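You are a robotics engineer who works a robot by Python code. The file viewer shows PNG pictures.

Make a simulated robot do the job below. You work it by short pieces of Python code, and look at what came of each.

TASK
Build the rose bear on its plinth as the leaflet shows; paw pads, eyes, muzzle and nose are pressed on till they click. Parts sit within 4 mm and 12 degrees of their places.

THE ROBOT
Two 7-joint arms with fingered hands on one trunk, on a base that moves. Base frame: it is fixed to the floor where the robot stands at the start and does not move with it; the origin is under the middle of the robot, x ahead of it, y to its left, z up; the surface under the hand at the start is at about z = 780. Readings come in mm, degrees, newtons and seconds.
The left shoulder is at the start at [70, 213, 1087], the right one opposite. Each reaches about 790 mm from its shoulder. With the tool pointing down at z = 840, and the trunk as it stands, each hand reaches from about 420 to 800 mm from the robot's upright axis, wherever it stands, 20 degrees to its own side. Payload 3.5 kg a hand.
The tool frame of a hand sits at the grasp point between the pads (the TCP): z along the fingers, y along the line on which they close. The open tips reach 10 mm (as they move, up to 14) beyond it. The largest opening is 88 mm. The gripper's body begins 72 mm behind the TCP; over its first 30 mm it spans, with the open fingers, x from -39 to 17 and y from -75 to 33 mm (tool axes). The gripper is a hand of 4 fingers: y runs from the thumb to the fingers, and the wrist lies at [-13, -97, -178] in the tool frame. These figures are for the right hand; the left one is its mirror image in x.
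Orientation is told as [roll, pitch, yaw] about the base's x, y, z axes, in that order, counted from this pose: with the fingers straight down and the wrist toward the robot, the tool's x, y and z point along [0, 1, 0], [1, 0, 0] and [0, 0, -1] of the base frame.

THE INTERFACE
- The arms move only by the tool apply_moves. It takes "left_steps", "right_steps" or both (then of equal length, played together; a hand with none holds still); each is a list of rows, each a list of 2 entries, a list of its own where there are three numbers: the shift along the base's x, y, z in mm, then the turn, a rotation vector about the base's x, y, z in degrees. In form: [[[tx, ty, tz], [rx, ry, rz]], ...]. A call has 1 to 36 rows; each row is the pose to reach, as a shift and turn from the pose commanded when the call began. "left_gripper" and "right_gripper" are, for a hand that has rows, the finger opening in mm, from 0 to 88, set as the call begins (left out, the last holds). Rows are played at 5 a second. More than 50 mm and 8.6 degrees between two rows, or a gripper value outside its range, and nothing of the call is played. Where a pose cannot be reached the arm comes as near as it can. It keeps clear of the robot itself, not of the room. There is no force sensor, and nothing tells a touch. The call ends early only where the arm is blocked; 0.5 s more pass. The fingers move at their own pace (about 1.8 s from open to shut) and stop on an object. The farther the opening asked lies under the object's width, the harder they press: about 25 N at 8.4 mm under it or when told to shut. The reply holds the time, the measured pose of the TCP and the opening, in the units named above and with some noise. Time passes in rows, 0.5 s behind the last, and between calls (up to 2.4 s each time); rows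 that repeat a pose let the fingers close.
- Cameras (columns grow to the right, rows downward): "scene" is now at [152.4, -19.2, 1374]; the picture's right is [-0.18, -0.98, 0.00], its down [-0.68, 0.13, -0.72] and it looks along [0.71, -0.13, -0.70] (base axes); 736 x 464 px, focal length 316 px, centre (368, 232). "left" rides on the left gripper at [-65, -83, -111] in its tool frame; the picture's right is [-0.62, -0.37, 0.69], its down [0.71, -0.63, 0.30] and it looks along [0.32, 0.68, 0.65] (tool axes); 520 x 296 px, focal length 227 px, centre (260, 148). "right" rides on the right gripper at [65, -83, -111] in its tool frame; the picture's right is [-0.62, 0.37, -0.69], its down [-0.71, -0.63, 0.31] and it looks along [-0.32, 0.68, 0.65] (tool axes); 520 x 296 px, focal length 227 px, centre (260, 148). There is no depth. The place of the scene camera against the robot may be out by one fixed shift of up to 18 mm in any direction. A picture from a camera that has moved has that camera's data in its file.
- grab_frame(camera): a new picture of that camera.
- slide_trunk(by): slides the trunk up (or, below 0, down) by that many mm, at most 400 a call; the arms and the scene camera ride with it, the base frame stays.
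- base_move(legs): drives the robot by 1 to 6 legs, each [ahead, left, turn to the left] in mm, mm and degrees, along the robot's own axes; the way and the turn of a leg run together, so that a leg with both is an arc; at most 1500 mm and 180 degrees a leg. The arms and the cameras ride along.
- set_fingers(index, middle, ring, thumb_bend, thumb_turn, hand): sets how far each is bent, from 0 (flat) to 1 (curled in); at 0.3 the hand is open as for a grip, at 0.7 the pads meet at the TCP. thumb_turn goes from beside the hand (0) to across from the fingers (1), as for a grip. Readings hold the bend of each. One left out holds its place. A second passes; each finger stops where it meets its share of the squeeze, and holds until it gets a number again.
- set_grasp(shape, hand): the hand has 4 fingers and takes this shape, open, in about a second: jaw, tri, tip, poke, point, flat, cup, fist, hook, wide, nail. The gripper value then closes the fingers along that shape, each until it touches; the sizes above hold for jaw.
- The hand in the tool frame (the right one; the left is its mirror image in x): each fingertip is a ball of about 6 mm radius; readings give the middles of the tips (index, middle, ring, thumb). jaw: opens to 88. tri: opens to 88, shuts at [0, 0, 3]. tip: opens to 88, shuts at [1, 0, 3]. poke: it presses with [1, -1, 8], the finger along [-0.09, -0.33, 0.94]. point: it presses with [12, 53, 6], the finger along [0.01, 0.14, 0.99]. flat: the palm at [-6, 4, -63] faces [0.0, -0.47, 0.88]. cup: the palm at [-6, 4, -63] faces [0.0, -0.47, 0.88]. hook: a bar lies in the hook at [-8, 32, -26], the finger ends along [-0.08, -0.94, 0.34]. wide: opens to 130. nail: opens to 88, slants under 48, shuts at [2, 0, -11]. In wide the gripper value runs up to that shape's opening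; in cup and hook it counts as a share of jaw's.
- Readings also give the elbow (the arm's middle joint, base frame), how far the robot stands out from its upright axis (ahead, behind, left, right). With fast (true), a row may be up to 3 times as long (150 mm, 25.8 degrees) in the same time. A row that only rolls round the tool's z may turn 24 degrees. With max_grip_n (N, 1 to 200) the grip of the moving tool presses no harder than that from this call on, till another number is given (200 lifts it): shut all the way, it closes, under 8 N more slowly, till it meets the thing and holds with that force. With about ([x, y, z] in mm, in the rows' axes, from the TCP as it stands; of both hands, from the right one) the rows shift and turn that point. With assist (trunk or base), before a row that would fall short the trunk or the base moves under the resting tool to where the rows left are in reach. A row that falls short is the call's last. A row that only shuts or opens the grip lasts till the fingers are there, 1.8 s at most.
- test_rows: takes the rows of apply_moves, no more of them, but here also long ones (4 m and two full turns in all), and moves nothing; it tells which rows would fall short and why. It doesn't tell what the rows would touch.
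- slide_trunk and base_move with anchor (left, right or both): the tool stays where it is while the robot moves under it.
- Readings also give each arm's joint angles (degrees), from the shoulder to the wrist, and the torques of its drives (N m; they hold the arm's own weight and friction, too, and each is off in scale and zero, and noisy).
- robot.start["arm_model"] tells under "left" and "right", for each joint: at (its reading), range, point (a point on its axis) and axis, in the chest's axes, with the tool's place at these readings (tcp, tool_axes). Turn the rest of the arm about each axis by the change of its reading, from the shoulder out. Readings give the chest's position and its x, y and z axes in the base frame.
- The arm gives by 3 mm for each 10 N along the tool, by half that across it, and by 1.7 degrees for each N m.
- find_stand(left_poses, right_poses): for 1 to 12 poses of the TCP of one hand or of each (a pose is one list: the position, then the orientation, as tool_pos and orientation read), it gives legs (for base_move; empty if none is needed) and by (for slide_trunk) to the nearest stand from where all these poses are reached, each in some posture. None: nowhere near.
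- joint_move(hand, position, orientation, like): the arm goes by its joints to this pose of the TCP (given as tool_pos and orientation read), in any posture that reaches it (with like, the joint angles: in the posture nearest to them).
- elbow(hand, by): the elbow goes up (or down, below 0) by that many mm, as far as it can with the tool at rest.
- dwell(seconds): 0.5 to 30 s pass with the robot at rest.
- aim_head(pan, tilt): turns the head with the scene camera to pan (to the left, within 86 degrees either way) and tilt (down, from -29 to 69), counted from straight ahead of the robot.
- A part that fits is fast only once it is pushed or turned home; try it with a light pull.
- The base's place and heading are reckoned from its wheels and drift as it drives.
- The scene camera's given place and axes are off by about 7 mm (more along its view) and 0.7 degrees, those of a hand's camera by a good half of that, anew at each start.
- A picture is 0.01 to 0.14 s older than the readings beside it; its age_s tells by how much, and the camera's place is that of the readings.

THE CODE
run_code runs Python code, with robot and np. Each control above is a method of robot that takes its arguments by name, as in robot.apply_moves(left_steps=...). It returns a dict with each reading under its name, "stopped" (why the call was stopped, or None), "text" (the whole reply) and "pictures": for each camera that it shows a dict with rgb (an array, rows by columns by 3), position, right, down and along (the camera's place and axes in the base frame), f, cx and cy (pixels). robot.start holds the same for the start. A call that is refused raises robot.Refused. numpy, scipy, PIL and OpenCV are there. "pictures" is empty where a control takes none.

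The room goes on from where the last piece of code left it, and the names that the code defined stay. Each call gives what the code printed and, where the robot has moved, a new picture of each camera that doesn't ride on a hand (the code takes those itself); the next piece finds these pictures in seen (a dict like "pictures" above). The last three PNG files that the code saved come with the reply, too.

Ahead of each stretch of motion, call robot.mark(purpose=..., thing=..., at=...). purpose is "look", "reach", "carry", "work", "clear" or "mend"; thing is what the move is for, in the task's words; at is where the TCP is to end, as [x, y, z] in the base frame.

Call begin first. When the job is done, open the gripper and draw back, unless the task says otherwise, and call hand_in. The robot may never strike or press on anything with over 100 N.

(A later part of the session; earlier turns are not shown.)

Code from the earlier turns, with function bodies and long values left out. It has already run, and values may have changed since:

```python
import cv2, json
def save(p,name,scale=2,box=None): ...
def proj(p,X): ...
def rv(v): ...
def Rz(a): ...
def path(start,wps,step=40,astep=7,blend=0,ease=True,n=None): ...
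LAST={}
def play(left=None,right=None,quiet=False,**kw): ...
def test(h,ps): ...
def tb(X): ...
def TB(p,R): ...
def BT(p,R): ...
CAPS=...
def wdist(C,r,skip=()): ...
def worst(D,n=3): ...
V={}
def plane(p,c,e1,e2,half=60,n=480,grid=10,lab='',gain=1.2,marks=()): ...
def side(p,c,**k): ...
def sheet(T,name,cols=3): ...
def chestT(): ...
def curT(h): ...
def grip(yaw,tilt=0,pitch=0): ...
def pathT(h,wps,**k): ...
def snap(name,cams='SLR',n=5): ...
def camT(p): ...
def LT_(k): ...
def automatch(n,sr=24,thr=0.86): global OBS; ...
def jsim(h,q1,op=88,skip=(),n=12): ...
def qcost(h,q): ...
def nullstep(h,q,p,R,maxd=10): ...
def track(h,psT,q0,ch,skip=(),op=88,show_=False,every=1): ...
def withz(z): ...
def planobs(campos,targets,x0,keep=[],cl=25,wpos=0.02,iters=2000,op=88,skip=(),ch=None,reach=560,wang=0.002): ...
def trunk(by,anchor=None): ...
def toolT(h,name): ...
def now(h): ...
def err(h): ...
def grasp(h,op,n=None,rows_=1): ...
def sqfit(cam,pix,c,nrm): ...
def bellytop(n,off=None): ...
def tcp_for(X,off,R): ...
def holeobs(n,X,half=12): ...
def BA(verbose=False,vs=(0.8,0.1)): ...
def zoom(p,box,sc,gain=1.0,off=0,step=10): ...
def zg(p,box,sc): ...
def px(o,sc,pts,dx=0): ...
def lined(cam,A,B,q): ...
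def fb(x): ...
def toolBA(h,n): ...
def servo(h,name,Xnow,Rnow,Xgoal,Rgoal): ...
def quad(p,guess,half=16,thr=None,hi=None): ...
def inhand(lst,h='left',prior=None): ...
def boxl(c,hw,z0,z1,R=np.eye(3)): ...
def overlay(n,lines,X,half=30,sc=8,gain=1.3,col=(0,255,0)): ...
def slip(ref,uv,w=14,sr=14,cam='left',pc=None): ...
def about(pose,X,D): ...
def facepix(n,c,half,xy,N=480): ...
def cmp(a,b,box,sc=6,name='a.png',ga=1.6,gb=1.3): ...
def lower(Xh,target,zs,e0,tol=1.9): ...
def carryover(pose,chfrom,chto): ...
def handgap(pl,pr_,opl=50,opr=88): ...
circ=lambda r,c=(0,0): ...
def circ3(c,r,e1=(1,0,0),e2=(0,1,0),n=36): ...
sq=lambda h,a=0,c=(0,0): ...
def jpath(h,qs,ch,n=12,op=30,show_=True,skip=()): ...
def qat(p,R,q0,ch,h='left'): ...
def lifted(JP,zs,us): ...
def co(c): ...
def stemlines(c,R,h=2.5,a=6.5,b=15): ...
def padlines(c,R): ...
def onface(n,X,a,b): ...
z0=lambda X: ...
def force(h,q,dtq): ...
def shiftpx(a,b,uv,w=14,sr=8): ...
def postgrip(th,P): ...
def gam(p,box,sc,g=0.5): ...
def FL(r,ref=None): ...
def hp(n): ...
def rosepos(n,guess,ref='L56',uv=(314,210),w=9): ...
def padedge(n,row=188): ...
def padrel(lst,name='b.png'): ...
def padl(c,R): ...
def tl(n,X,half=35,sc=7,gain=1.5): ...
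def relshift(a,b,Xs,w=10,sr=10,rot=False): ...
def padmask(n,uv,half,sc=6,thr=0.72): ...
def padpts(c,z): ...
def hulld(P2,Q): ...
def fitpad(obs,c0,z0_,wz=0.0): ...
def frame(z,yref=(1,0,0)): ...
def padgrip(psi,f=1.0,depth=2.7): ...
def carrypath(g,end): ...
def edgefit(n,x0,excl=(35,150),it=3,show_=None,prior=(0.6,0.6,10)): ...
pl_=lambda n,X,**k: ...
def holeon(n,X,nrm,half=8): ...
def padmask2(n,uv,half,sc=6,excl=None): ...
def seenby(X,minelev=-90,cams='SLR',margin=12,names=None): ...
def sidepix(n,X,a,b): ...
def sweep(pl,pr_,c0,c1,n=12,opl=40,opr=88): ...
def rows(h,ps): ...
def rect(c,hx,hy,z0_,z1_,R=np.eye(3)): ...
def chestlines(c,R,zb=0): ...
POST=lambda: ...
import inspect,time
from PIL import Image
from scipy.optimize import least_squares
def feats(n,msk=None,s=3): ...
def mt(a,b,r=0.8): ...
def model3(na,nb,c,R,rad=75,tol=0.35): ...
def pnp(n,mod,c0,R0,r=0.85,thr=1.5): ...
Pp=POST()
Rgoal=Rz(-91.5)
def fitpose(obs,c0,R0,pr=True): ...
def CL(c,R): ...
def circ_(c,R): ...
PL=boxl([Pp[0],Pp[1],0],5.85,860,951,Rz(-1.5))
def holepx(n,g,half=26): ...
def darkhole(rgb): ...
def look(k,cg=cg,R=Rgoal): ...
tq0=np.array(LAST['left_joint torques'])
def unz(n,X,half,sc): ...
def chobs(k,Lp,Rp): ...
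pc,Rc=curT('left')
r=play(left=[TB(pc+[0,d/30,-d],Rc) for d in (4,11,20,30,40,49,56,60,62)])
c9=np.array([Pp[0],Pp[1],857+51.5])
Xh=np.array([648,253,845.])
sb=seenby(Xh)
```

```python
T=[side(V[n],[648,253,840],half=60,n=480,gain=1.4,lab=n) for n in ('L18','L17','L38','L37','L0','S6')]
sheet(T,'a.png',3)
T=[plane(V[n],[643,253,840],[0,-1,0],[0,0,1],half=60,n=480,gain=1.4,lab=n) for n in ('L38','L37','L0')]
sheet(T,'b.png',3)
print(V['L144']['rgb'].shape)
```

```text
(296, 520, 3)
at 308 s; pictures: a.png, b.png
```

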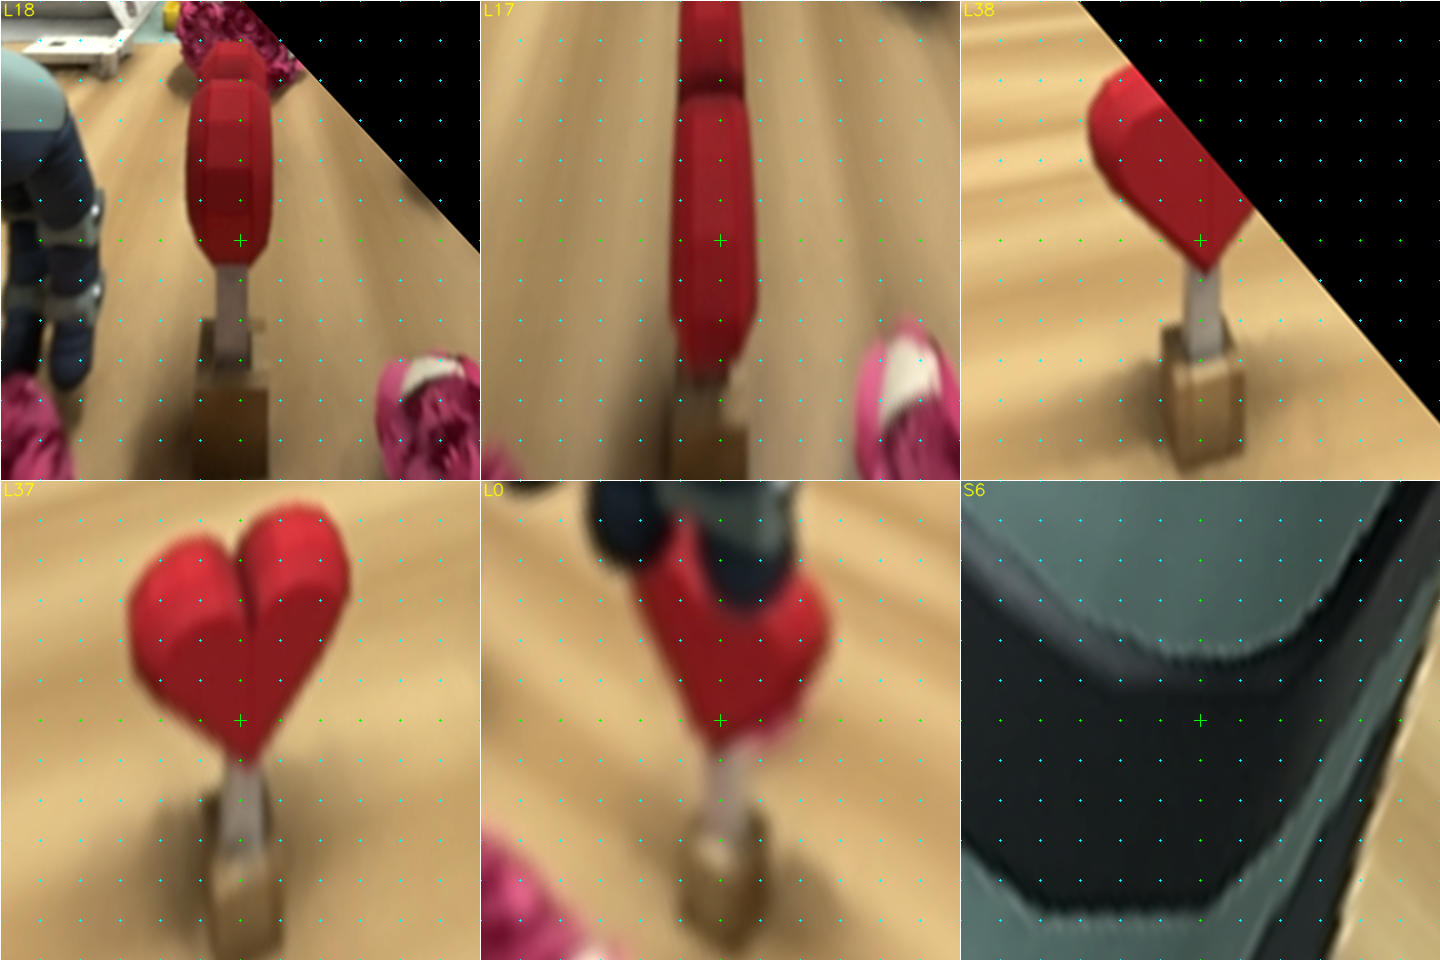

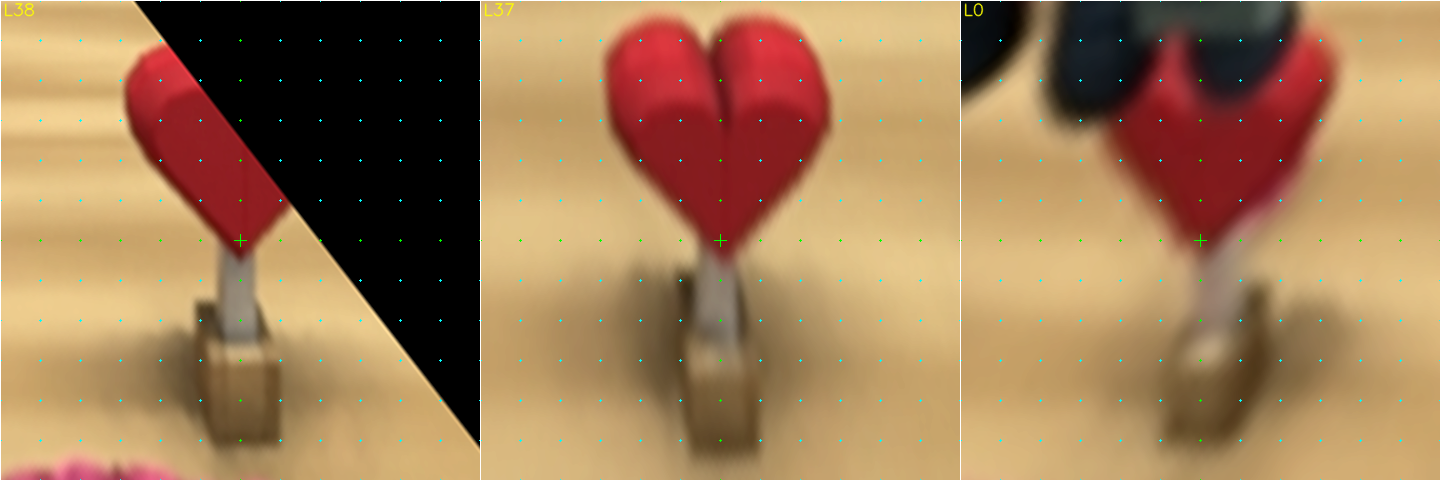

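```python
CAPS['chest']=([651,-372,868],[651,-372,869],47);CAPS['brk']=([651,-452,876],[651,-292,876],14)
ch=chestT();q0=np.array(LAST['left_joint angles'])
pc,Rc=curT('left')
for yp,yq in ((90,90),(90,-90),(-90,-90)):
  for tl in (0,):
    Rp_=grip(yp,tl*np.sign(yp));Rq_=grip(yq-1.5,tl*np.sign(yq))
    wps=[(pc+[0,12,60],Rc),([700,-100,970],grip(yp*0.4)),([660,200,950],grip(yp*0.9)),([648,253,915],Rp_),([648,253,870],Rp_)]
    ps=path((pc,Rc),wps,step=40,astep=7,blend=1);print('pick',yp)
    q,m=track('left',ps,q0,ch,skip=('heart','brk','chest'),op=70,show_=True,every=7);print(m)
    wps=[([648,253,930],Rp_),([690,50,965],grip(yp*0.66+yq*0.34)),([660,-200,965],grip(yp*0.33+yq*0.67)),([581,-371,930],Rq_),([581,-371,877],Rq_)]
    ps=path(ps[-1],wps,step=40,astep=7,blend=1);print('place',yq)
    q,m=track('left',ps,q,ch,skip=('heart',),op=60,show_=True,every=7);print(m)
```

```text
Traceback (most recent call last):
  File "code224", line 8, in <module>
    ps=path((pc,Rc),wps,step=40,astep=7,blend=1);print('pick',yp)
  File "code8", line 14, in path
    W=[start]+list(wps);L=[max(np.linalg.norm(b[0]-a[0])/step,ang(a[1],b[1])/astep,1e-3) for a,b in zip(W[:-1],W[1:])]
                                              ~~~~^~~~~
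TypeError: unsupported operand type(s) for -: 'list' and 'list'
at 308 s; pictures: none, as the robot has not moved
```

```python
A_=lambda wps:[(np.array(p,float),R) for p,R in wps]
for yp,yq in ((90,90),(90,-90),(-90,-90)):
  for tl in (0,):
    Rp_=grip(yp,tl*np.sign(yp));Rq_=grip(yq-1.5,tl*np.sign(yq))
    wps=[(pc+[0,12,60],Rc),([700,-100,970],grip(yp*0.4)),([660,200,950],grip(yp*0.9)),([648,253,915],Rp_),([648,253,870],Rp_)]
    ps=path((pc,Rc),A_(wps),step=40,astep=7,blend=1);print('pick',yp)
    q,m=track('left',ps,q0,ch,skip=('heart','brk','chest'),op=70,show_=True,every=7);print(m)
    wps=[([648,253,930],Rp_),([690,50,965],grip(yp*0.66+yq*0.34)),([660,-200,965],grip(yp*0.33+yq*0.67)),([581,-371,930],Rq_),([581,-371,877],Rq_)]
    ps=path(ps[-1],A_(wps),step=40,astep=7,blend=1);print('place',yq)
    q,m=track('left',ps,q,ch,skip=('heart',),op=60,show_=True,every=7);print(m)
```

```text
pick 90
0 [ 658. -293.  881.] [120.   5.  28. 111.  46.  22.  50.] 0.0 [('belly', 39), ('legL', 45)] [('post', 132)] 174
7 [ 695. -105.  965.] [141.  10.  13. 127.  52.  -3.  70.] 0.0 [('head', 109), ('leaflet', 126)] [('post', 246)] 145
14 [666. 153. 952.] [140.   9. -41. 137.  17.   1.  79.] 0.0 [('head', 87), ('crown', 112)] [('head', 197)] 159
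19 [648. 253. 870.] [116.  24. -51. 124.   1.   6.  88.] 0.0 [('armD', 43), ('ear2', 46)] [('head', 151)] 228
[ -0.   6.  39. 132. 143.]
place 90
0 [649. 250. 889.] [119.  22. -54. 126.   0.   4.  86.] 0.0 [('armD', 61), ('ear2', 62)] [('head', 165)] 222
7 [685.  26. 964.] [142.  15.  -6. 122.  48. -30.  99.] 0.0 [('head', 74), ('crown', 141)] [('head', 220)] 165
14 [ 641. -239.  956.] [122. -12.  19.  81.  63. -62. 102.] 0.0 [('brk', 60), ('chest', 75)] [('post', 135)] 130
20 [ 581. -371.  877.] [100. -22.  31.  50.  83. -55.  94.] 34.1 [('chest', 19), ('legL', 21)] [('post', 99)] 113
[-34.   1.  19.  99. 110.]
pick 90
0 [ 658. -293.  881.] [120.   5.  28. 111.  46.  22.  50.] 0.0 [('belly', 39), ('legL', 45)] [('post', 132)] 174
7 [ 695. -105.  965.] [141.  10.  13. 127.  52.  -3.  70.] 0.0 [('head', 109), ('leaflet', 126)] [('post', 246)] 145
14 [666. 153. 952.] [140.   9. -41. 137.  17.   1.  79.] 0.0 [('head', 87), ('crown', 112)] [('head', 197)] 159
19 [648. 253. 870.] [116.  24. -51. 124.   1.   6.  88.] 0.0 [('armD', 43), ('ear2', 46)] [('head', 151)] 228
[ -0.   6.  39. 132. 143.]
place -90
0 [648. 251. 888.] [119.  22. -54. 126.   0.   5.  85.] 0.0 [('armD', 60), ('ear2', 61)] [('head', 166)] 223
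7 [676. 118. 953.] [138.   3. -43. 142.   6.  17.  60.] 0.0 [('head', 75), ('crown', 116)] [('head', 200)] 145
14 [676. -63. 965.] [138.  55.  36. 143.  83.  25.  34.] 2.0 [('head', 94), ('bow', 144)] [('head', 223)] 209
21 [ 641. -242.  956.] [130.  39.  40. 129.  45.  25. -15.] 0.0 [('brk', 60), ('chest', 78)] [('post', 231)] 228
28 [ 584. -365.  911.] [112.  28.  48. 106.  22.   7. -63.] 0.0 [('chest', 12), ('belly', 34)] [('post', 127)] 224
30 [ 581. -371.  877.] [106.  26.  47. 103.  18.   8. -67.] 0.0 [('chest', 5), ('belly', 13)] [('post', 99)] 223
[ -5.   1.   5.  99. 123.]
pick -90
0 [ 658. -292.  881.] [120.   5.  28. 112.  45.  22.  49.] 0.0 [('belly', 39), ('legL', 46)] [('post', 133)] 174
7 [694. -72. 966.] [136.  94.  52. 136.  70.  21. -50.] 0.0 [('head', 87), ('leaflet', 120)] [('head', 209)] 266
14 [661. 188. 945.] [  60.  130.   93.  108.   39.  -41. -135.] 0.0 [('crown', 102), ('head', 105)] [('ear2', 229)] 221
18 [648. 253. 870.] [  30.  119.   78.   92.   -7.  -54. -134.] 0.0 [('ear2', 46), ('armD', 54)] [('ear2', 145)] 243
[ -0.   8.  39. 133. 174.]
place -90
0 [649. 250. 889.] [  22.  121.   81.   93.  -16.  -54. -129.] 0.0 [('ear2', 63), ('armD', 70)] [('ear2', 164)] 241
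7 [685.  26. 964.] [  57.  112.  114.  118.   46.  -28. -119.] 0.0 [('head', 74), ('bow', 139)] [('head', 226)] 249
14 [ 641. -239.  956.] [117.  60.  55. 119.  38.  -1. -81.] 0.0 [('brk', 57), ('chest', 73)] [('brk', 237)] 261
20 [ 581. -371.  877.] [104.  28.  51. 102.  21.   8. -69.] 0.0 [('chest', 5), ('belly', 13)] [('post', 99)] 227
[ -0.  17.   5.  99. 227.]
at 308 s; pictures: none, as the robot has not moved
```

```python
for yp,tl in ((90,15),(90,25),(-90,12)):
    yq=yp
    Rp_=grip(yp,tl*np.sign(yp));Rq_=grip(yq-1.5,tl*np.sign(yq))
    wps=[(pc+[0,12,60],Rc),([700,-100,970],grip(yp*0.4)),([660,200,950],grip(yp*0.9,tl*np.sign(yp))),([648,253,915],Rp_),([648,253,870],Rp_)]
    ps=path((pc,Rc),A_(wps),step=40,astep=7,blend=1);print('pick',yp,tl)
    q,m=track('left',ps,q0,ch,skip=('heart','brk','chest'),op=70,show_=True,every=70);print(m)
    wps2=[([648,253,930],Rp_),([690,50,965],Rp_),([660,-200,965],Rp_),([581,-371,930],Rq_),([581,-371,877],Rq_)]
    ps2=path(ps[-1],A_(wps2),step=40,astep=7,blend=1);print('place',yq)
    q,m=track('left',ps2,q,ch,skip=('heart',),op=60,show_=True,every=7);print(m)
    allp=[TB(*x) for x in (ps[::2]+[ps[-1]]+ps2[::2]+[ps2[-1]])]
    print(test('left',allp)[:400])
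```

```text
pick 90 15
0 [ 658. -293.  881.] [120.   5.  28. 111.  46.  22.  50.] 0.0 [('belly', 39), ('legL', 45)] [('post', 132)] 174
19 [648. 253. 870.] [126.  35. -45. 131.  18.  28.  94.] 0.0 [('armD', 38), ('ear2', 45)] [('head', 149)] 240
[ -4.   1.  38. 132. 145.]
place 90
0 [649. 250. 889.] [122.  27. -50. 134.   7.  26.  95.] 0.0 [('armD', 55), ('ear2', 61)] [('head', 163)] 229
7 [685.  26. 964.] [143.  13.  -2. 132.  49. -15. 117.] 0.0 [('head', 69), ('crown', 137)] [('head', 211)] 156
14 [ 641. -239.  956.] [123. -13.  26.  88.  69. -48. 116.] 0.0 [('brk', 60), ('chest', 75)] [('post', 137)] 126
20 [ 581. -371.  877.] [102. -22.  37.  58.  83. -41. 109.] 34.2 [('chest', 18), ('legL', 19)] [('post', 117)] 111
[-34.   1.  18. 117. 106.]
left hand would fall short: row 20, 21, 22, 23 (row 20: the arm would meet the robot's body; short by 18.0 mm and 0.0 degrees; another posture of the arm reaches the last pose; with assist the robot looks for a place from which the rows are in reach)
left fingertips at the last pose, as now bent (base frame): [[541.0, -427.0, 876.0], [528.0, -426.0, 872.0], [500.0, -438.0, 916.0], [532.0, -448.0, 
pick 90 25
0 [ 658. -293.  881.] [120.   5.  28. 111.  46.  22.  50.] 0.0 [('belly', 39), ('legL', 45)] [('post', 132)] 174
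19 [648. 253. 870.] [133.  47. -40. 134.  36.  44. 102.] 0.0 [('armD', 35), ('ear2', 45)] [('head', 147)] 251
[-19.   1.  35. 132. 145.]
place 90
0 [649. 250. 889.] [129.  37. -44. 137.  24.  42. 103.] 0.0 [('armD', 52), ('ear2', 60)] [('head', 160)] 241
7 [685.  26. 964.] [139.  18.   7. 137.  62.  -5. 130.] 0.0 [('head', 66), ('crown', 134)] [('head', 202)] 177
14 [ 641. -239.  956.] [122. -15.  29.  91.  72. -42. 125.] 0.0 [('brk', 60), ('chest', 75)] [('post', 138)] 119
20 [ 581. -371.  877.] [102. -22.  39.  64.  83. -33. 119.] 39.0 [('legL', 15), ('chest', 19)] [('post', 126)] 110
[-39.   1.  15. 126. 104.]
left hand would fall short: row 7, 8, 9, 10, 14, 20, 21, 22, 23 (row 7: joint 4 at its end (1 is at the shoulder); short by 38.0 mm and 6.0 degrees; no clear posture reaches the last pose from here; it does with the base 0.0 mm ahead and -100.0 to the left; it does with the tool turned by [-13.0, 2.0, -6.0] degrees about the base axes; with assist the robot looks for a place from which the rows ar
pick -90 12
0 [ 658. -292.  881.] [120.   5.  28. 112.  45.  22.  49.] 0.0 [('belly', 39), ('legL', 46)] [('post', 133)] 174
18 [648. 253. 870.] [  36.  123.   70.   98.  -14.  -45. -142.] 0.0 [('ear2', 46), ('armD', 54)] [('ear2', 145)] 235
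[ -0.   7.  39. 133. 174.]
place -90
0 [649. 250. 889.] [  27.  124.   73.  100.  -23.  -45. -136.] 0.0 [('ear2', 63), ('armD', 70)] [('ear2', 164)] 234
7 [685.  26. 964.] [  43.  122.  115.  127.   25.  -19. -120.] 0.0 [('head', 73), ('bow', 143)] [('head', 221)] 236
14 [ 641. -239.  956.] [106.  62.  71. 125.  48.  15. -84.] 0.0 [('brk', 59), ('chest', 75)] [('brk', 237)] 264
20 [ 581. -371.  877.] [105.  24.  50. 108.  26.  23. -69.] 0.0 [('chest', 6), ('belly', 17)] [('post', 115)] 219
[ -0.  12.   6. 115. 219.]
every row is in reach
left fingertips at the last pose, as now bent (base frame): [[525.0, -447.0, 872.0], [538.0, -448.0, 875.0], [544.0, -432.0, 926.0], [534.0, -426.0, 874.0]]
at 308 s; pictures: scene
```

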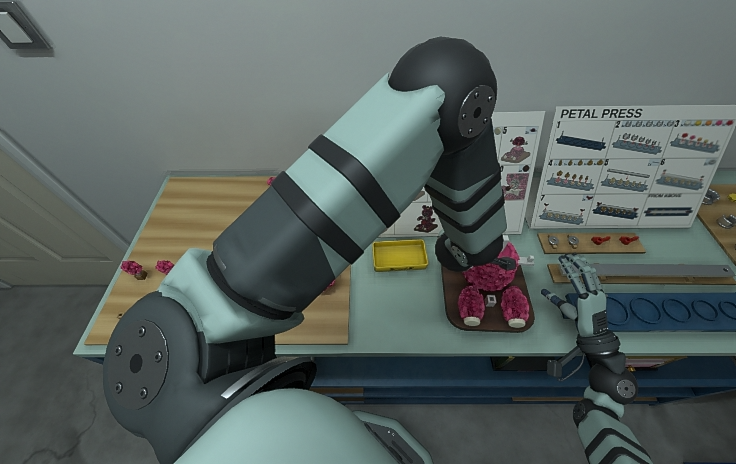

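```python
Rh=grip(-90)
pc,Rc=curT('left')
pre=[TB(pc+[0,2,-1],Rc),TB(pc+[0,6,-1],Rc),TB(pc+[0,11,6],Rc)]
wps=[(pc+[0,25,65],Rc),([700,-100,970],grip(-38)),([665,190,955],grip(-82)),([648,253,922],Rh)]
ps=[TB(*x) for x in path((pc+[0,11,6],Rc),A_(wps),step=42,astep=7,blend=1)]
t=test('left',pre+ps);print(t[:100],len(pre+ps))
assert t.startswith('every')
robot.mark(purpose='clear',thing='chest',at=tb(pc+[0,25,65]).round().tolist())
r=play(left=pre+ps[:2],left_gripper=40,quiet=True)
snap('145','LR',3)
c9=np.array([Pp[0],Pp[1],860+51.5])
Image.fromarray(overlay('R145',CL(c9,Rgoal)+PL,c9-[0,10,20],half=100,sc=6,gain=1.5)).save('b.png')
robot.mark(purpose='reach',thing='heart',at=tb([648,253,870]).round().tolist())
r=play(left=ps[2:],left_gripper=72)
snap('146','SL',5)
save(V['L146'],'a.png',3)
```

```text
every row is in reach
left fingertips at the last pose, as now bent (base frame): [[663.0, 165.0, 91 20
left pos [670.7 177.  921.4] rpy [-0.2, -0.1, -96.5] err [-0.99  1.67 -0.6 ] [-0.08  0.21  0.12] open 74.0 
  q [158.1, 61.3, -95.6, 86.6, -74.6, -43.6, -97.6] elb [597.0, 146.5, 1296.5] tq [0.34, -14.91, -1.89, -2.11, -0.64, 0.03, 0.05]
  t 313.9 chest [161.9, -92.7, 1187.6] base [160.3, -89.3, -48.4]
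at 314 s; pictures: scene, b.png, a.png
```

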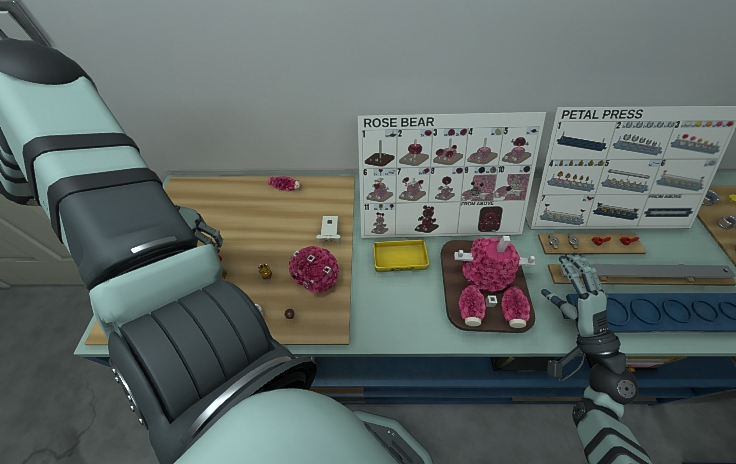

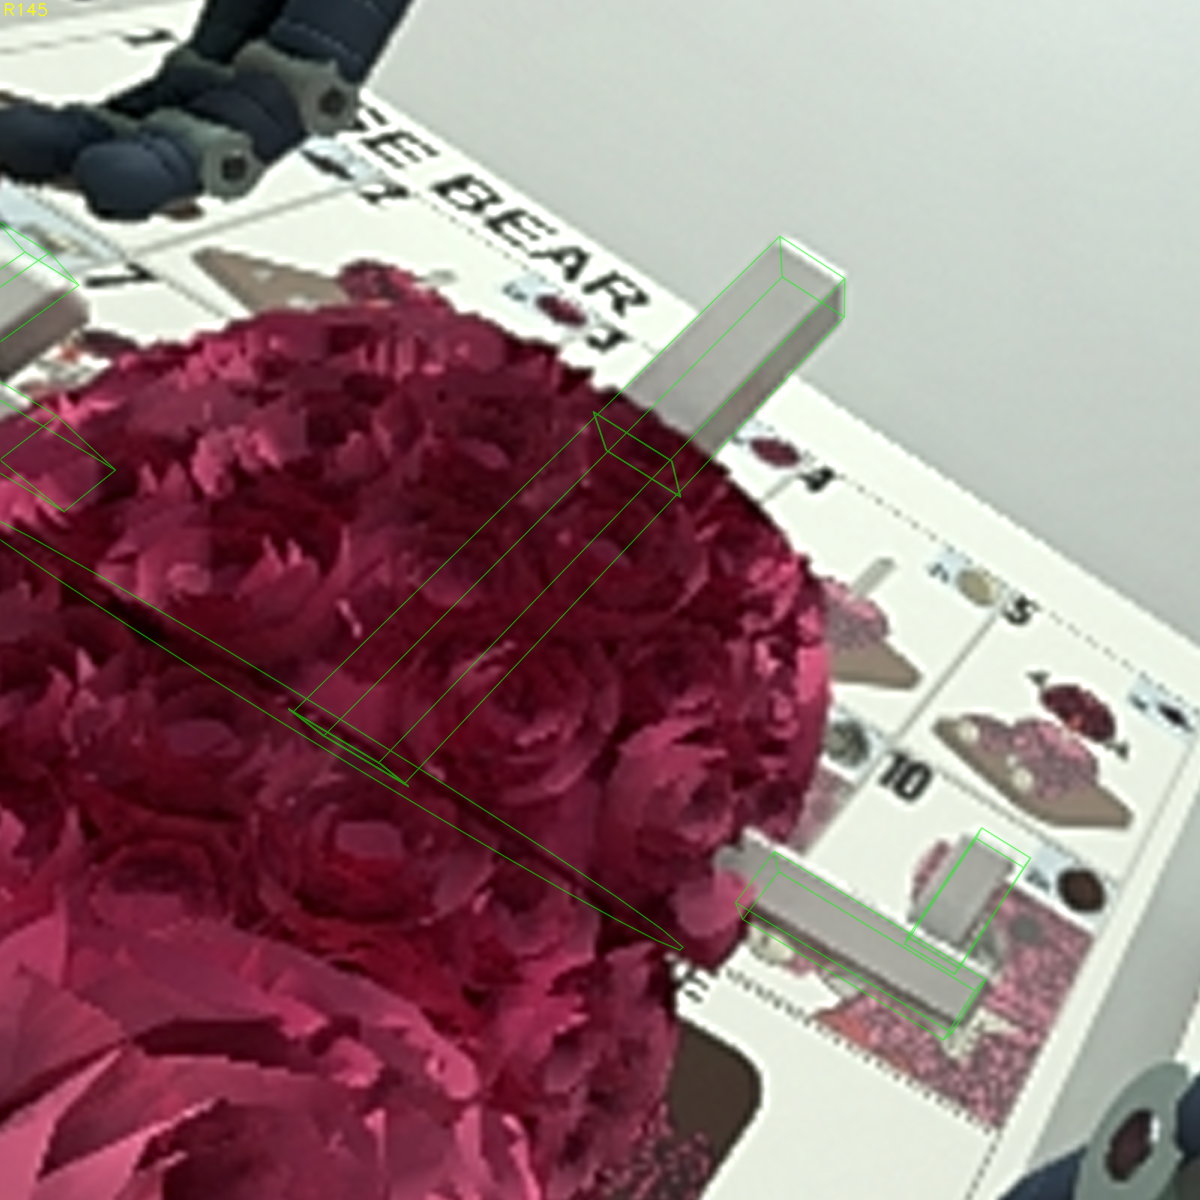

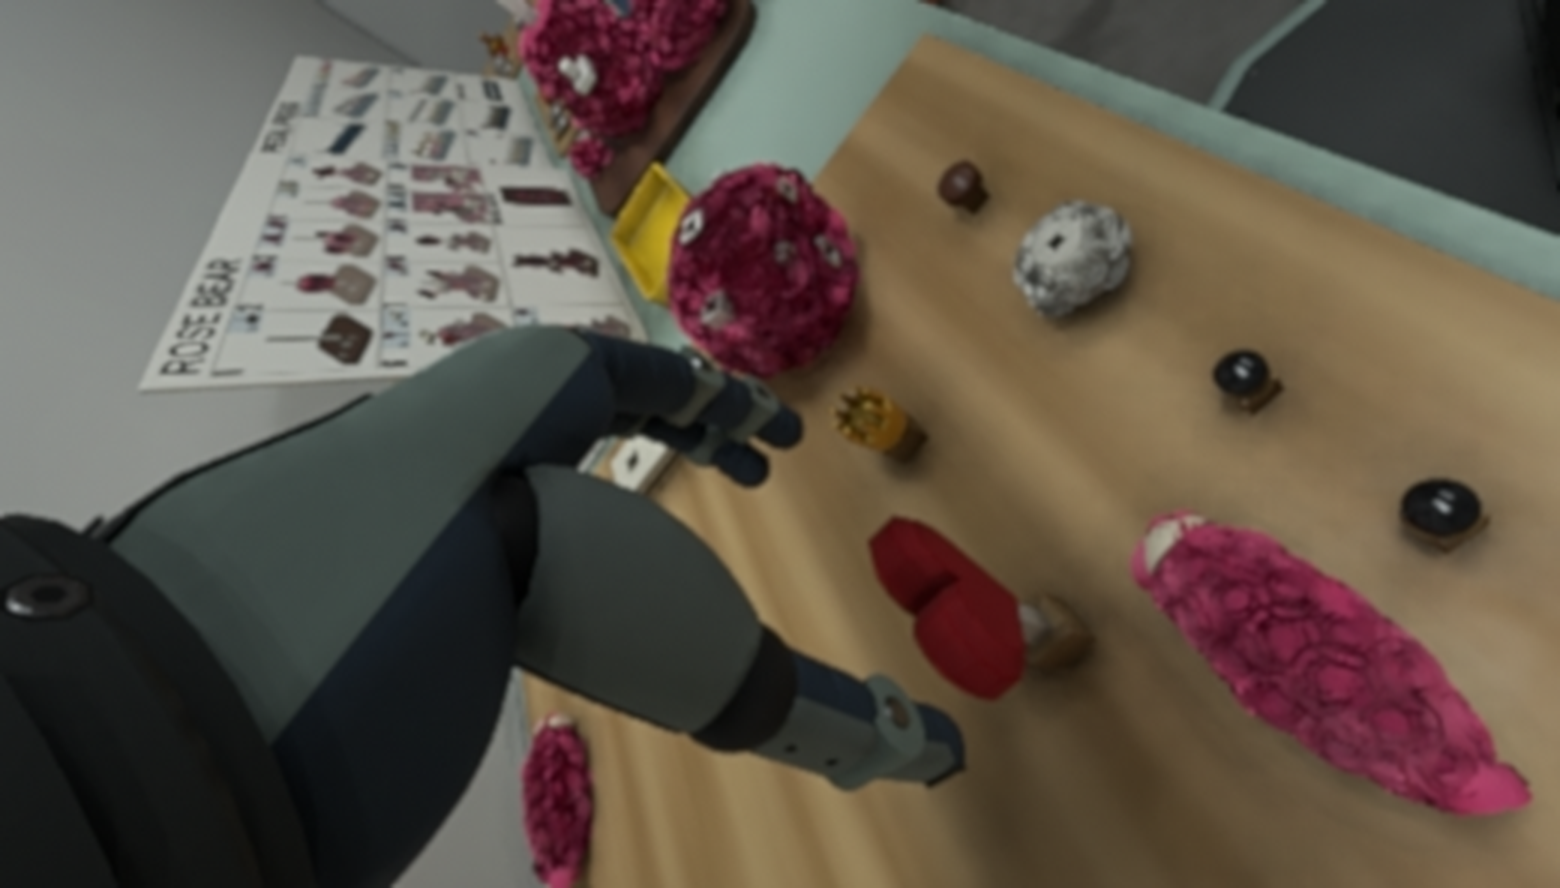

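```python
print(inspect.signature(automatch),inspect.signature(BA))
def redmask(n):
    f=V[n]['rgb'].astype(np.float32);s=4;f=cv2.resize(f,None,fx=s,fy=s,interpolation=cv2.INTER_CUBIC)
    return np.clip(((f[...,0]-f[...,1])/(f[...,0]+f[...,1]+1)-0.22)/0.3,0,1)
def heartpts(g):
    a,r,zc,z0_,t,k=g;th=np.radians(np.linspace(-45,190,14));H=[]
    for s in (1,-1):
        o=np.r_[np.c_[np.maximum(a+r*np.cos(th),0),zc+r*np.sin(th)],[[0,z0_]]];m=np.array([0,zc-8]);P=[]
        for x,kk in ((t/2,k),(t/2-3,1),(-t/2+3,1),(-t/2,k)):
            q=m+(o-m)*kk;P.append(np.c_[np.full(len(q),x),s*q[:,0],q[:,1]])
        H.append(np.vstack(P))
    return H
def silh(cam,parts,c,R,box,s=4):
    im=np.zeros((int((box[3]-box[1])*s),int((box[2]-box[0])*s)),np.uint8)
    for P in parts:
        uv=(proj(cam,c+P@R.T)-box[:2])*s-0.5;h=cv2.convexHull((uv*16).astype(np.int32));cv2.fillConvexPoly(im,h,255,cv2.LINE_AA,4)
    return cv2.GaussianBlur(im.astype(np.float32)/255,(0,0),s*0.8)
hv=['L146','L17','L18','L37'];HM={};HB={}
for n in hv:
    u,v=proj(camT(V[n]),[648,253,858]).astype(int);w=int(42*227/np.linalg.norm(camT(V[n])['position']-[648,253,858]))+3
    HB[n]=np.array([max(u-w,0),max(v-w,0),min(u+w,520),min(v+w,296)]);b=HB[n]*4;HM[n]=redmask(n)[b[1]:b[3],b[0]:b[2]]
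def fh(x): return np.concatenate([(silh(camT(V[n]),heartpts(x[3:9]),np.array([x[0],x[1],0]),Rz(x[2]),HB[n])-HM[n])[::2,::2].ravel() for n in hv])
x0=np.array([648,253,0,13,14,867,834,17,0.85])
s=least_squares(fh,x0,diff_step=None,x_scale=[1,1,1,1,1,1,1,1,.05],jac=lambda x:np.array([(fh(x+d)-fh(x-d))/(2*d.sum()) for d in np.diag([.3,.3,.5,.3,.3,.3,.3,.3,.02])]).T,loss='soft_l1',f_scale=0.3,max_nfev=25);xh=s.x;print(xh)
T=[]
for n in hv:
    t=zoom(V[n],HB[n],4,1.4).copy();m=silh(camT(V[n]),heartpts(xh[3:9]),np.array([xh[0],xh[1],0]),Rz(xh[2]),HB[n])
    cs,_=cv2.findContours((m>0.5).astype(np.uint8),cv2.RETR_EXTERNAL,cv2.CHAIN_APPROX_NONE);cv2.drawContours(t,cs,-1,(0,255,0),1);T.append(cv2.resize(t,(480,480)))
sheet(T,'a.png',2);print(toolT('left','L146')[0],curT('left')[0])
```

```text
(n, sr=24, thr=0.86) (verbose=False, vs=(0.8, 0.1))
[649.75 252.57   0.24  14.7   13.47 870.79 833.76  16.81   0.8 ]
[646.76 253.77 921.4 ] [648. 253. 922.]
at 314 s; pictures: a.png
```

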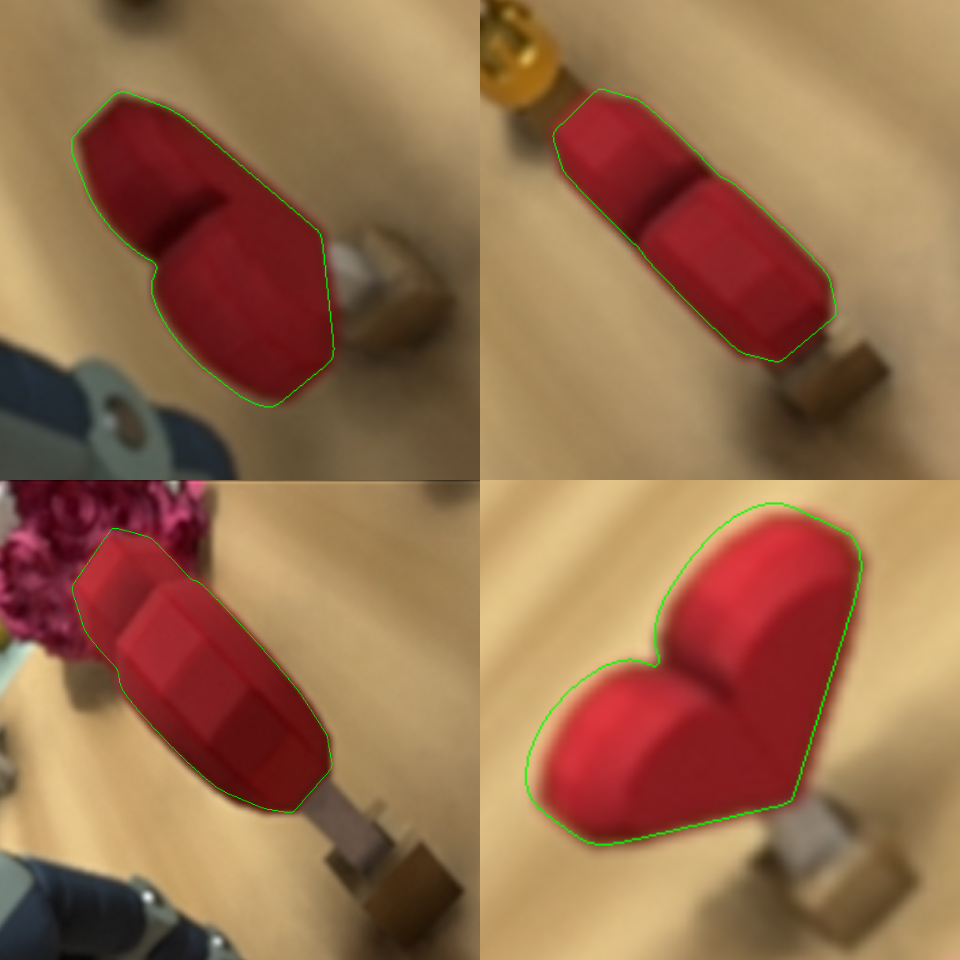

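```python
Gh=np.array([650.5,252.2,872.8])
ps=pathT('left',[(Gh,Rh)],step=20);t=test('left',ps);assert t.startswith('every'),t
robot.mark(purpose='reach',thing='heart',at=tb(Gh).round().tolist())
r=play(left=ps)
snap('147','L',5);print(r['left_fingertips'])
def fitheart(n,c0,R0,free=(0,1),pr=True):
    u,v=proj(camT(V[n]),c0+R0@[0,0,858]).astype(int);w=int(44*227/np.linalg.norm(camT(V[n])['position']-(c0+R0@[0,0,858])))+3
    b=np.array([max(u-w,0),max(v-w,0),min(u+w,520),min(v+w,296)]);M=redmask(n)[b[1]*4:b[3]*4,b[0]*4:b[2]*4];HP=heartpts(xh[3:9]);piv=np.array([0,0,870.])
    def pose(x):
        y=np.zeros(6);y[list(free)]=x;R=rv(y[3:])@R0;return c0+R0@piv+y[:3]-R@piv,R
    f=lambda x:(silh(camT(V[n]),HP,*pose(x),b)-M)[::2,::2].ravel()
    s=least_squares(f,np.zeros(len(free)),jac=lambda x:np.array([(f(x+d)-f(x-d))/0.6 for d in np.eye(len(free))*0.3]).T,loss='soft_l1',f_scale=0.2,max_nfev=25)
    c,R=pose(s.x);t=zoom(V[n],b,4,1.4).copy();m=silh(camT(V[n]),HP,c,R,b)
    cs,_=cv2.findContours((m>0.5).astype(np.uint8),cv2.RETR_EXTERNAL,cv2.CHAIN_APPROX_NONE);cv2.drawContours(t,cs,-1,(0,255,0),1)
    if pr:print(n,s.x)
    return c,R,t
c_,R_,t=fitheart('L147',np.array([xh[0],xh[1],0]),Rz(xh[2]));Image.fromarray(t).resize((900,900)).save('a.png')
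p,R=toolT('left','L147');print(p,R.T@(c_+[0,0,870]-p))
```

```text
left pos [674.7 174.1 872.7] rpy [-0.2, -0.1, -96.5] err [ 0.61 -0.15 -0.1 ] [-0.08  0.21  0.12] open 74.0 
  q [154.8, 67.9, -89.2, 83.1, -68.8, -41.3, -100.9] elb [601.7, 157.7, 1262.9] tq [0.33, -14.48, -1.75, -1.9, -0.66, 0.01, 0.05]
  t 315.1 chest [161.9, -92.7, 1187.6] base [160.3, -89.3, -48.4]
[[-7.4, 41.4, 3.3], [7.0, 42.5, 3.7], [20.3, -6.2, -46.4], [-0.5, -41.8, 2.9]]
L147 [-1.06  0.72]
[649.57 253.69 872.26] [-0.86  0.39  2.26]
at 315 s; pictures: scene, a.png
```

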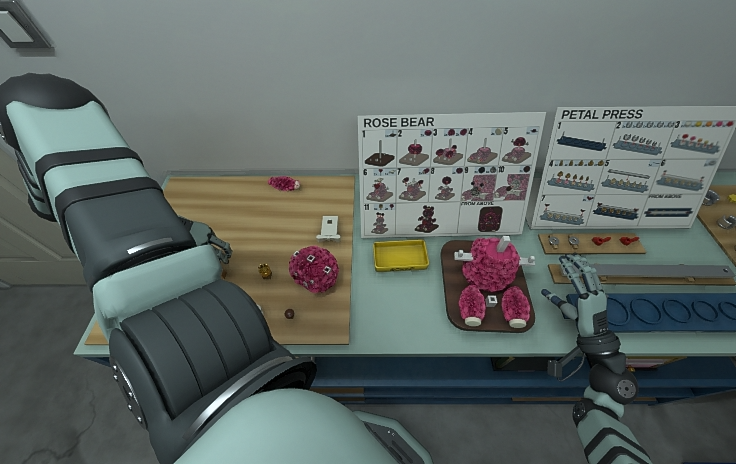

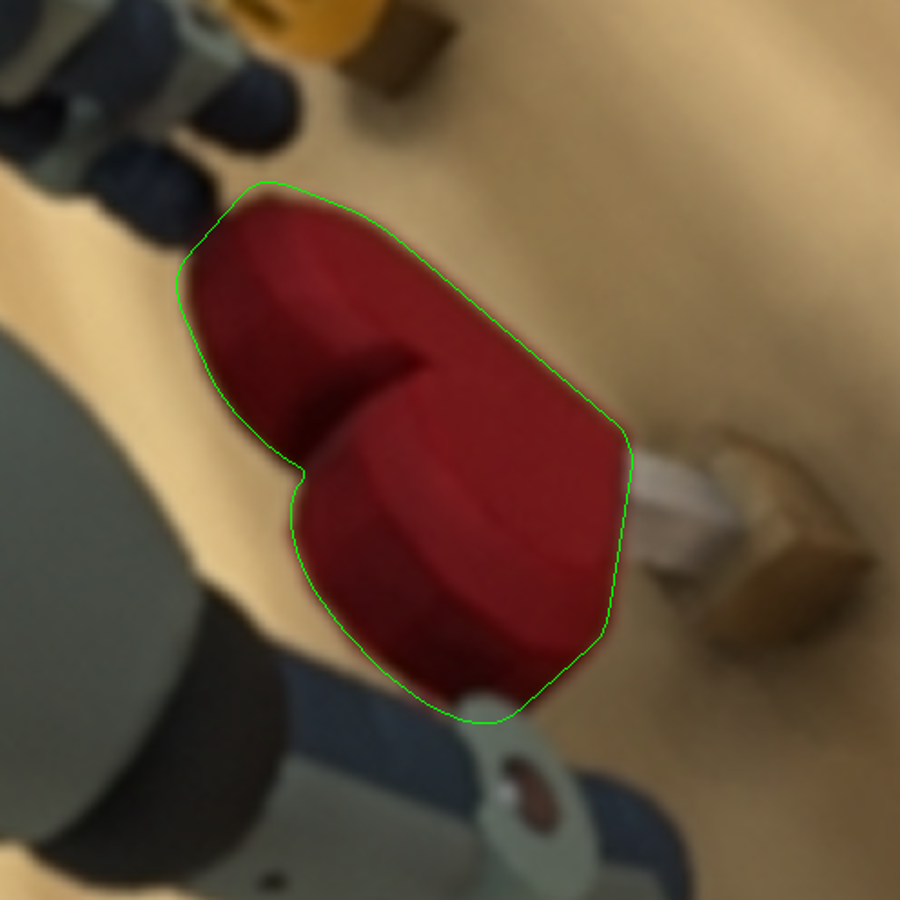

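```python
r=grasp('left',0,10)
snap('148','L',5)
c8,R8,t=fitheart('L148',c_,R_);Image.fromarray(t).resize((900,900)).save('a.png')
p,R=toolT('left','L148');print(p,R.T@(c8+[0,0,870]-p))
```

```text
open 54.2 tips [[-6.6, 28.8, 2.4], [8.4, 27.6, 2.6], [21.0, -5.9, -48.6], [0.6, -35.8, 3.0]] bend [0.49, 0.5, 0.96, 0.42, 0.99] t 316.6
L148 [-0.86  3.46]
[648.5  253.31 871.68] [-0.65 -3.45  1.67]
at 317 s; pictures: scene, a.png
```

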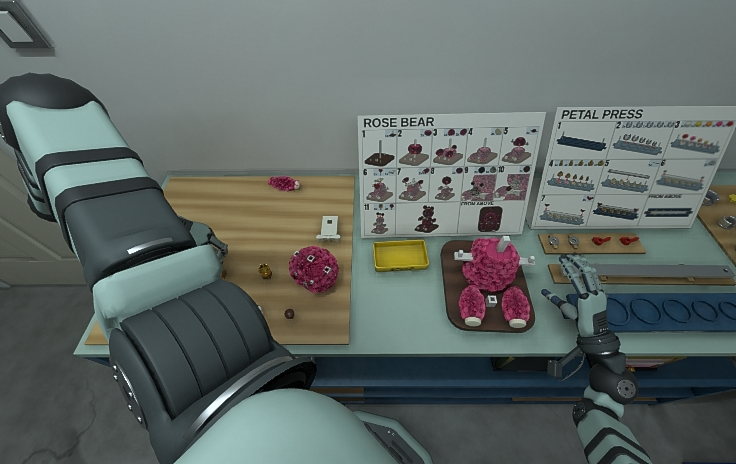

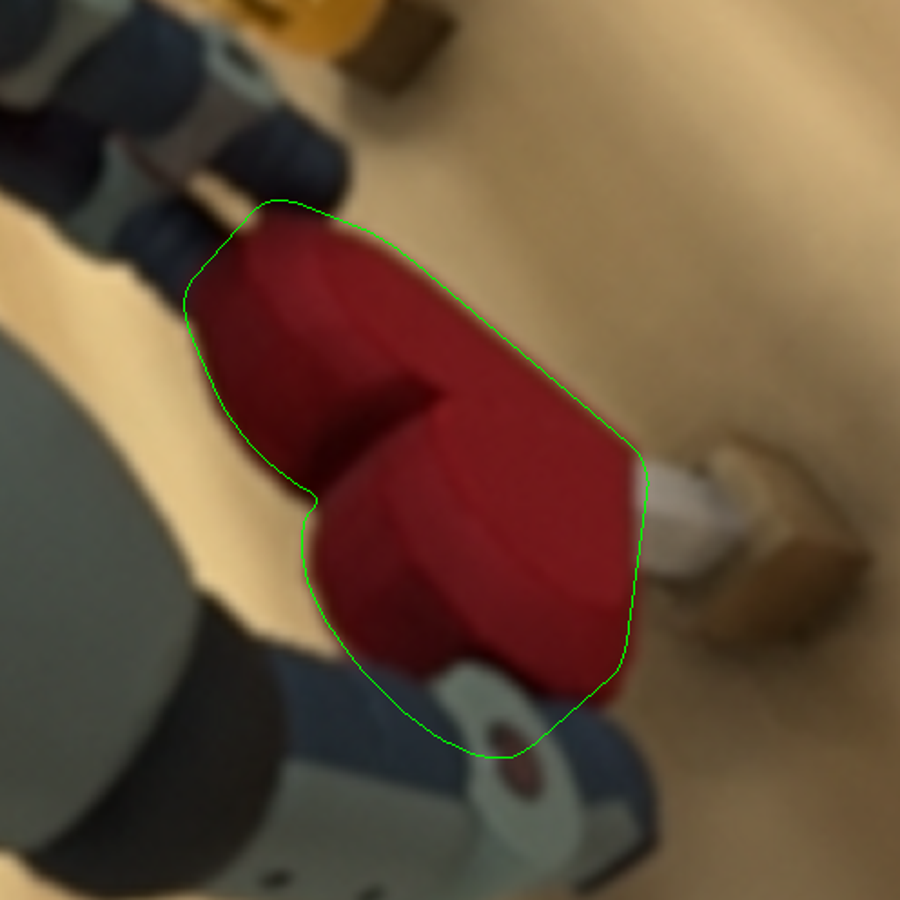

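```python
robot.mark(purpose='carry',thing='heart',at=tb([581,-371,880]).round().tolist())
r=play(left=[TB(Gh+d,Rh) for d in ([0.3,-2,1],[0.3,-2.6,6],[0.3,-2.6,15],[0.3,-2.6,28],[0.3,-2.6,42],[0.3,-2.6,50])])
snap('149','L',5);print(r['left_fingertips'])
save(V['L149'],'b.png',3)
c9,R9,t=fitheart('L149',c_+[0,0,50],R_,free=(0,1,2,3,4));Image.fromarray(t).resize((900,900)).save('a.png')
```

```text
left pos [673.3 171.8 922.3] rpy [-0.2, -0.1, -96.4] err [-0.78  0.17 -0.5 ] [-0.08  0.21  0.22] open 51.1 
  q [156.9, 60.8, -94.6, 86.7, -75.0, -43.1, -96.9] elb [595.1, 144.8, 1297.6] tq [1.34, -13.91, -2.13, -2.38, -0.78, -0.11, 0.12]
  t 318.2 chest [161.8, -92.9, 1187.6] base [160.3, -89.3, -48.4]
[[-8.6, 28.3, 2.9], [7.3, 26.5, 2.7], [20.2, -4.1, -55.2], [0.6, -35.8, 3.0]]
L149 [ 3.01 -2.66 -3.14 -3.4  -1.9 ]
at 318 s; pictures: scene, b.png, a.png
```

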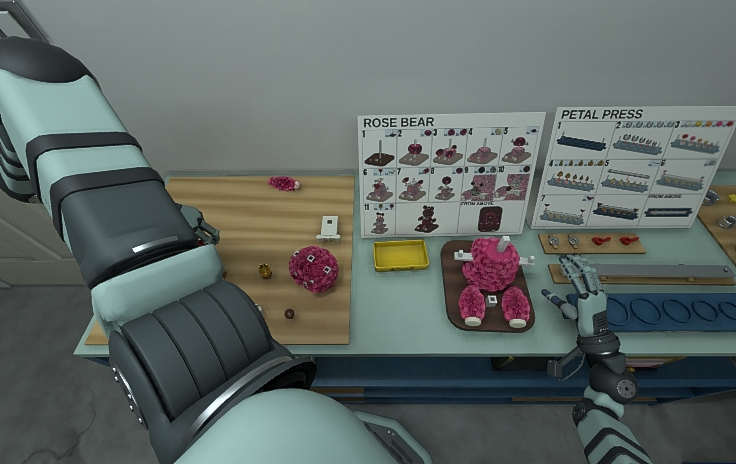

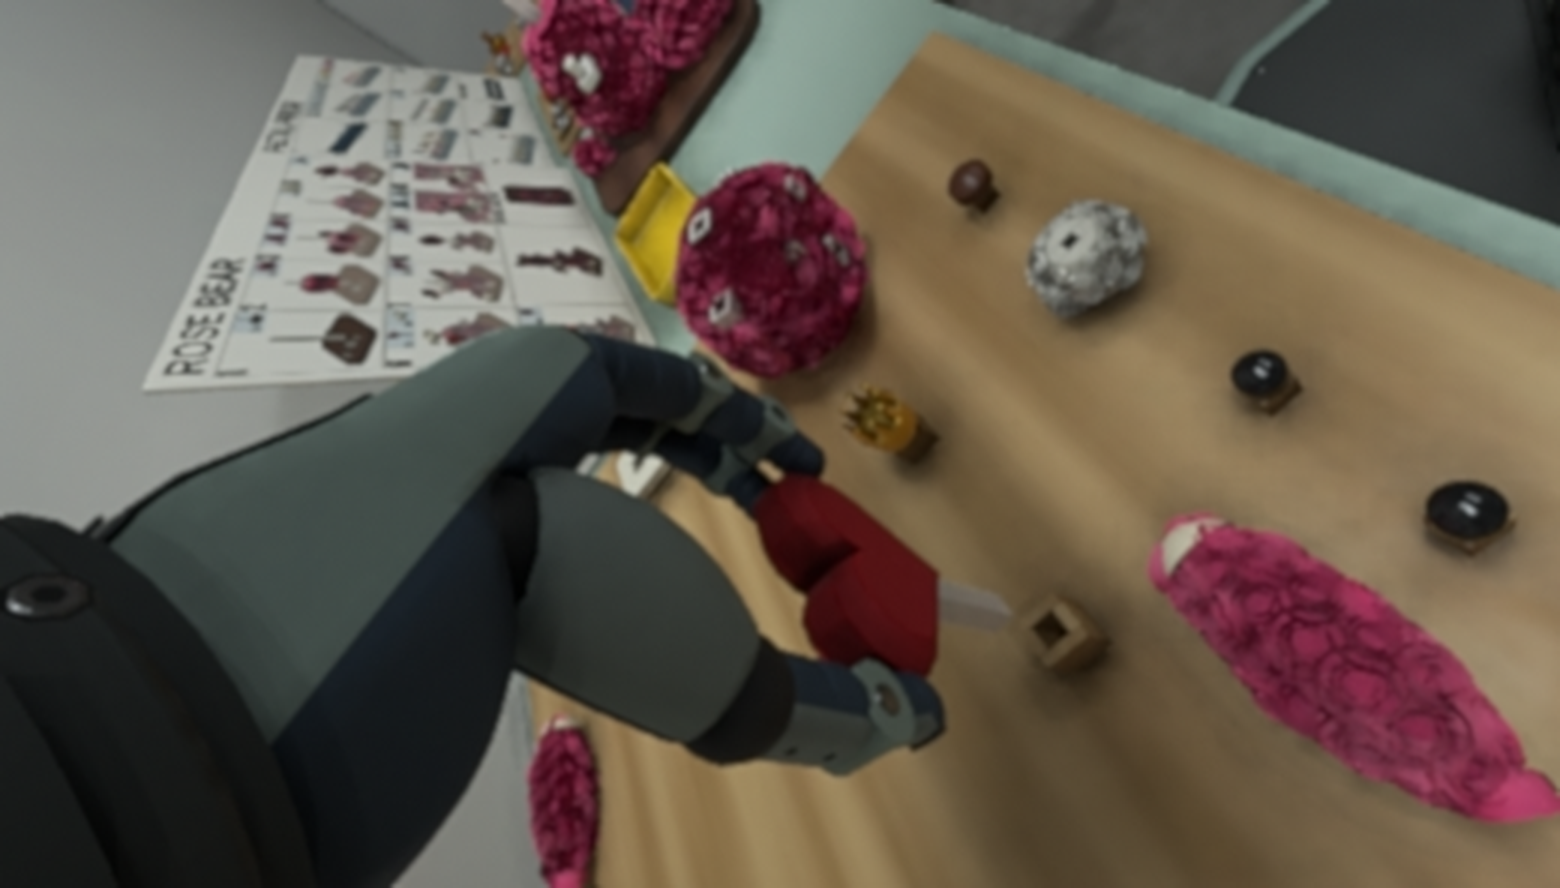

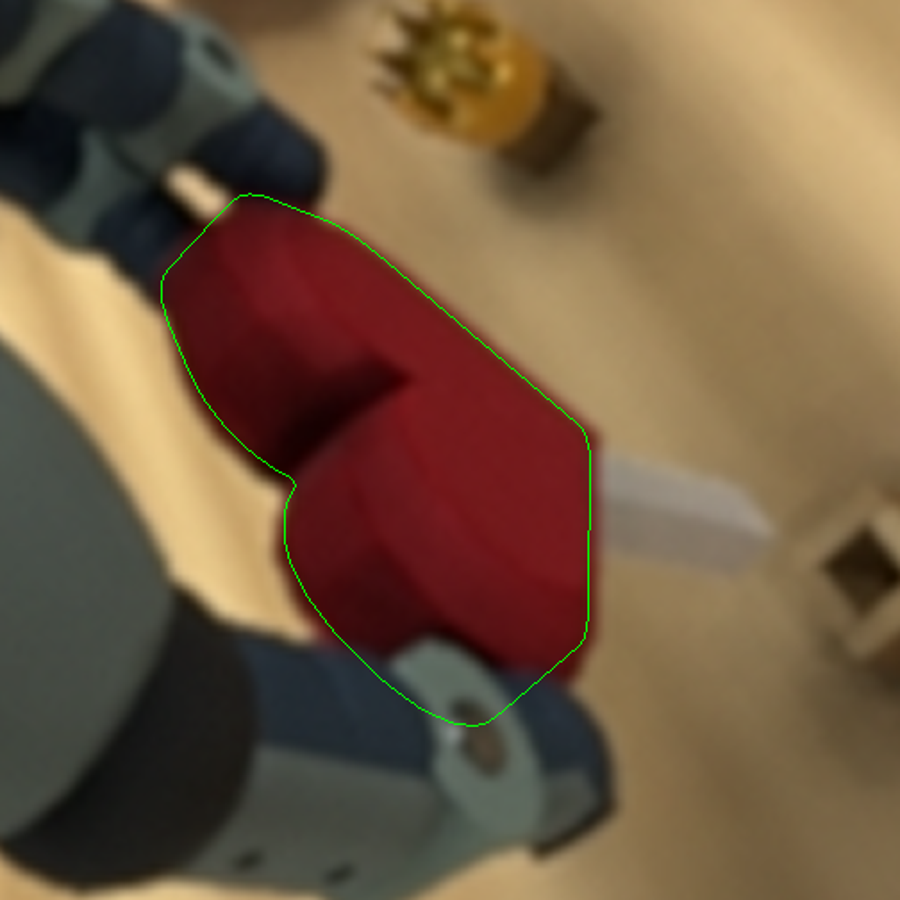

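```python
Rq_=grip(-91.5)
wps=[([660,215,975],Rh),([690,20,990],Rh),([650,-200,975],Rq_),([581,-368,955],Rq_),([581,-374,922],Rq_)]
ps=pathT('left',wps,step=42,astep=7,blend=1);t=test('left',ps);print(t[:300],len(ps))
pp=[BT(*x) for x in ps]
print(min((worst(wdist(np.array([p+[0,0,-78],p+[0,0,-50],p+[0,0,-10]]),np.array([6,10,30]),skip=('heart',)),1)[0] for p,R in pp),key=lambda t:t[1]))
assert t.startswith('every')
r=play(left=ps)
snap('150','SLR',5);print(r['left_fingertips'])
save(V['L150'],'b.png',3)
```

```text
every row is in reach
left fingertips at the last pose, as now bent (base frame): [[520.0, -466.0, 919.0], [535.0, -467.0, 919.0], [553.0, -438.0, 977.0], [537.0, -404.0, 919.0]] 19
('chest', 5)
left pos [ 532.4 -439.6  922.3] rpy [-0.1, -0.3, -97.8] err [-0.42  0.15  0.3 ] [-0.28  0.14  0.32] open 50.4 
  q [130.0, -11.5, -0.8, 105.6, -30.5, 7.0, -34.1] elb [484.0, -221.8, 1352.2] tq [12.58, 2.87, -0.81, -3.04, -0.57, 0.34, 0.07]
  t 323.2 chest [161.3, -95.0, 1186.7] base [160.3, -89.3, -48.4]
[[-8.6, 28.3, 2.9], [7.3, 26.5, 2.7], [20.2, -4.1, -55.2], [0.1, -33.9, 3.0]]
at 323 s; pictures: scene, b.png
```

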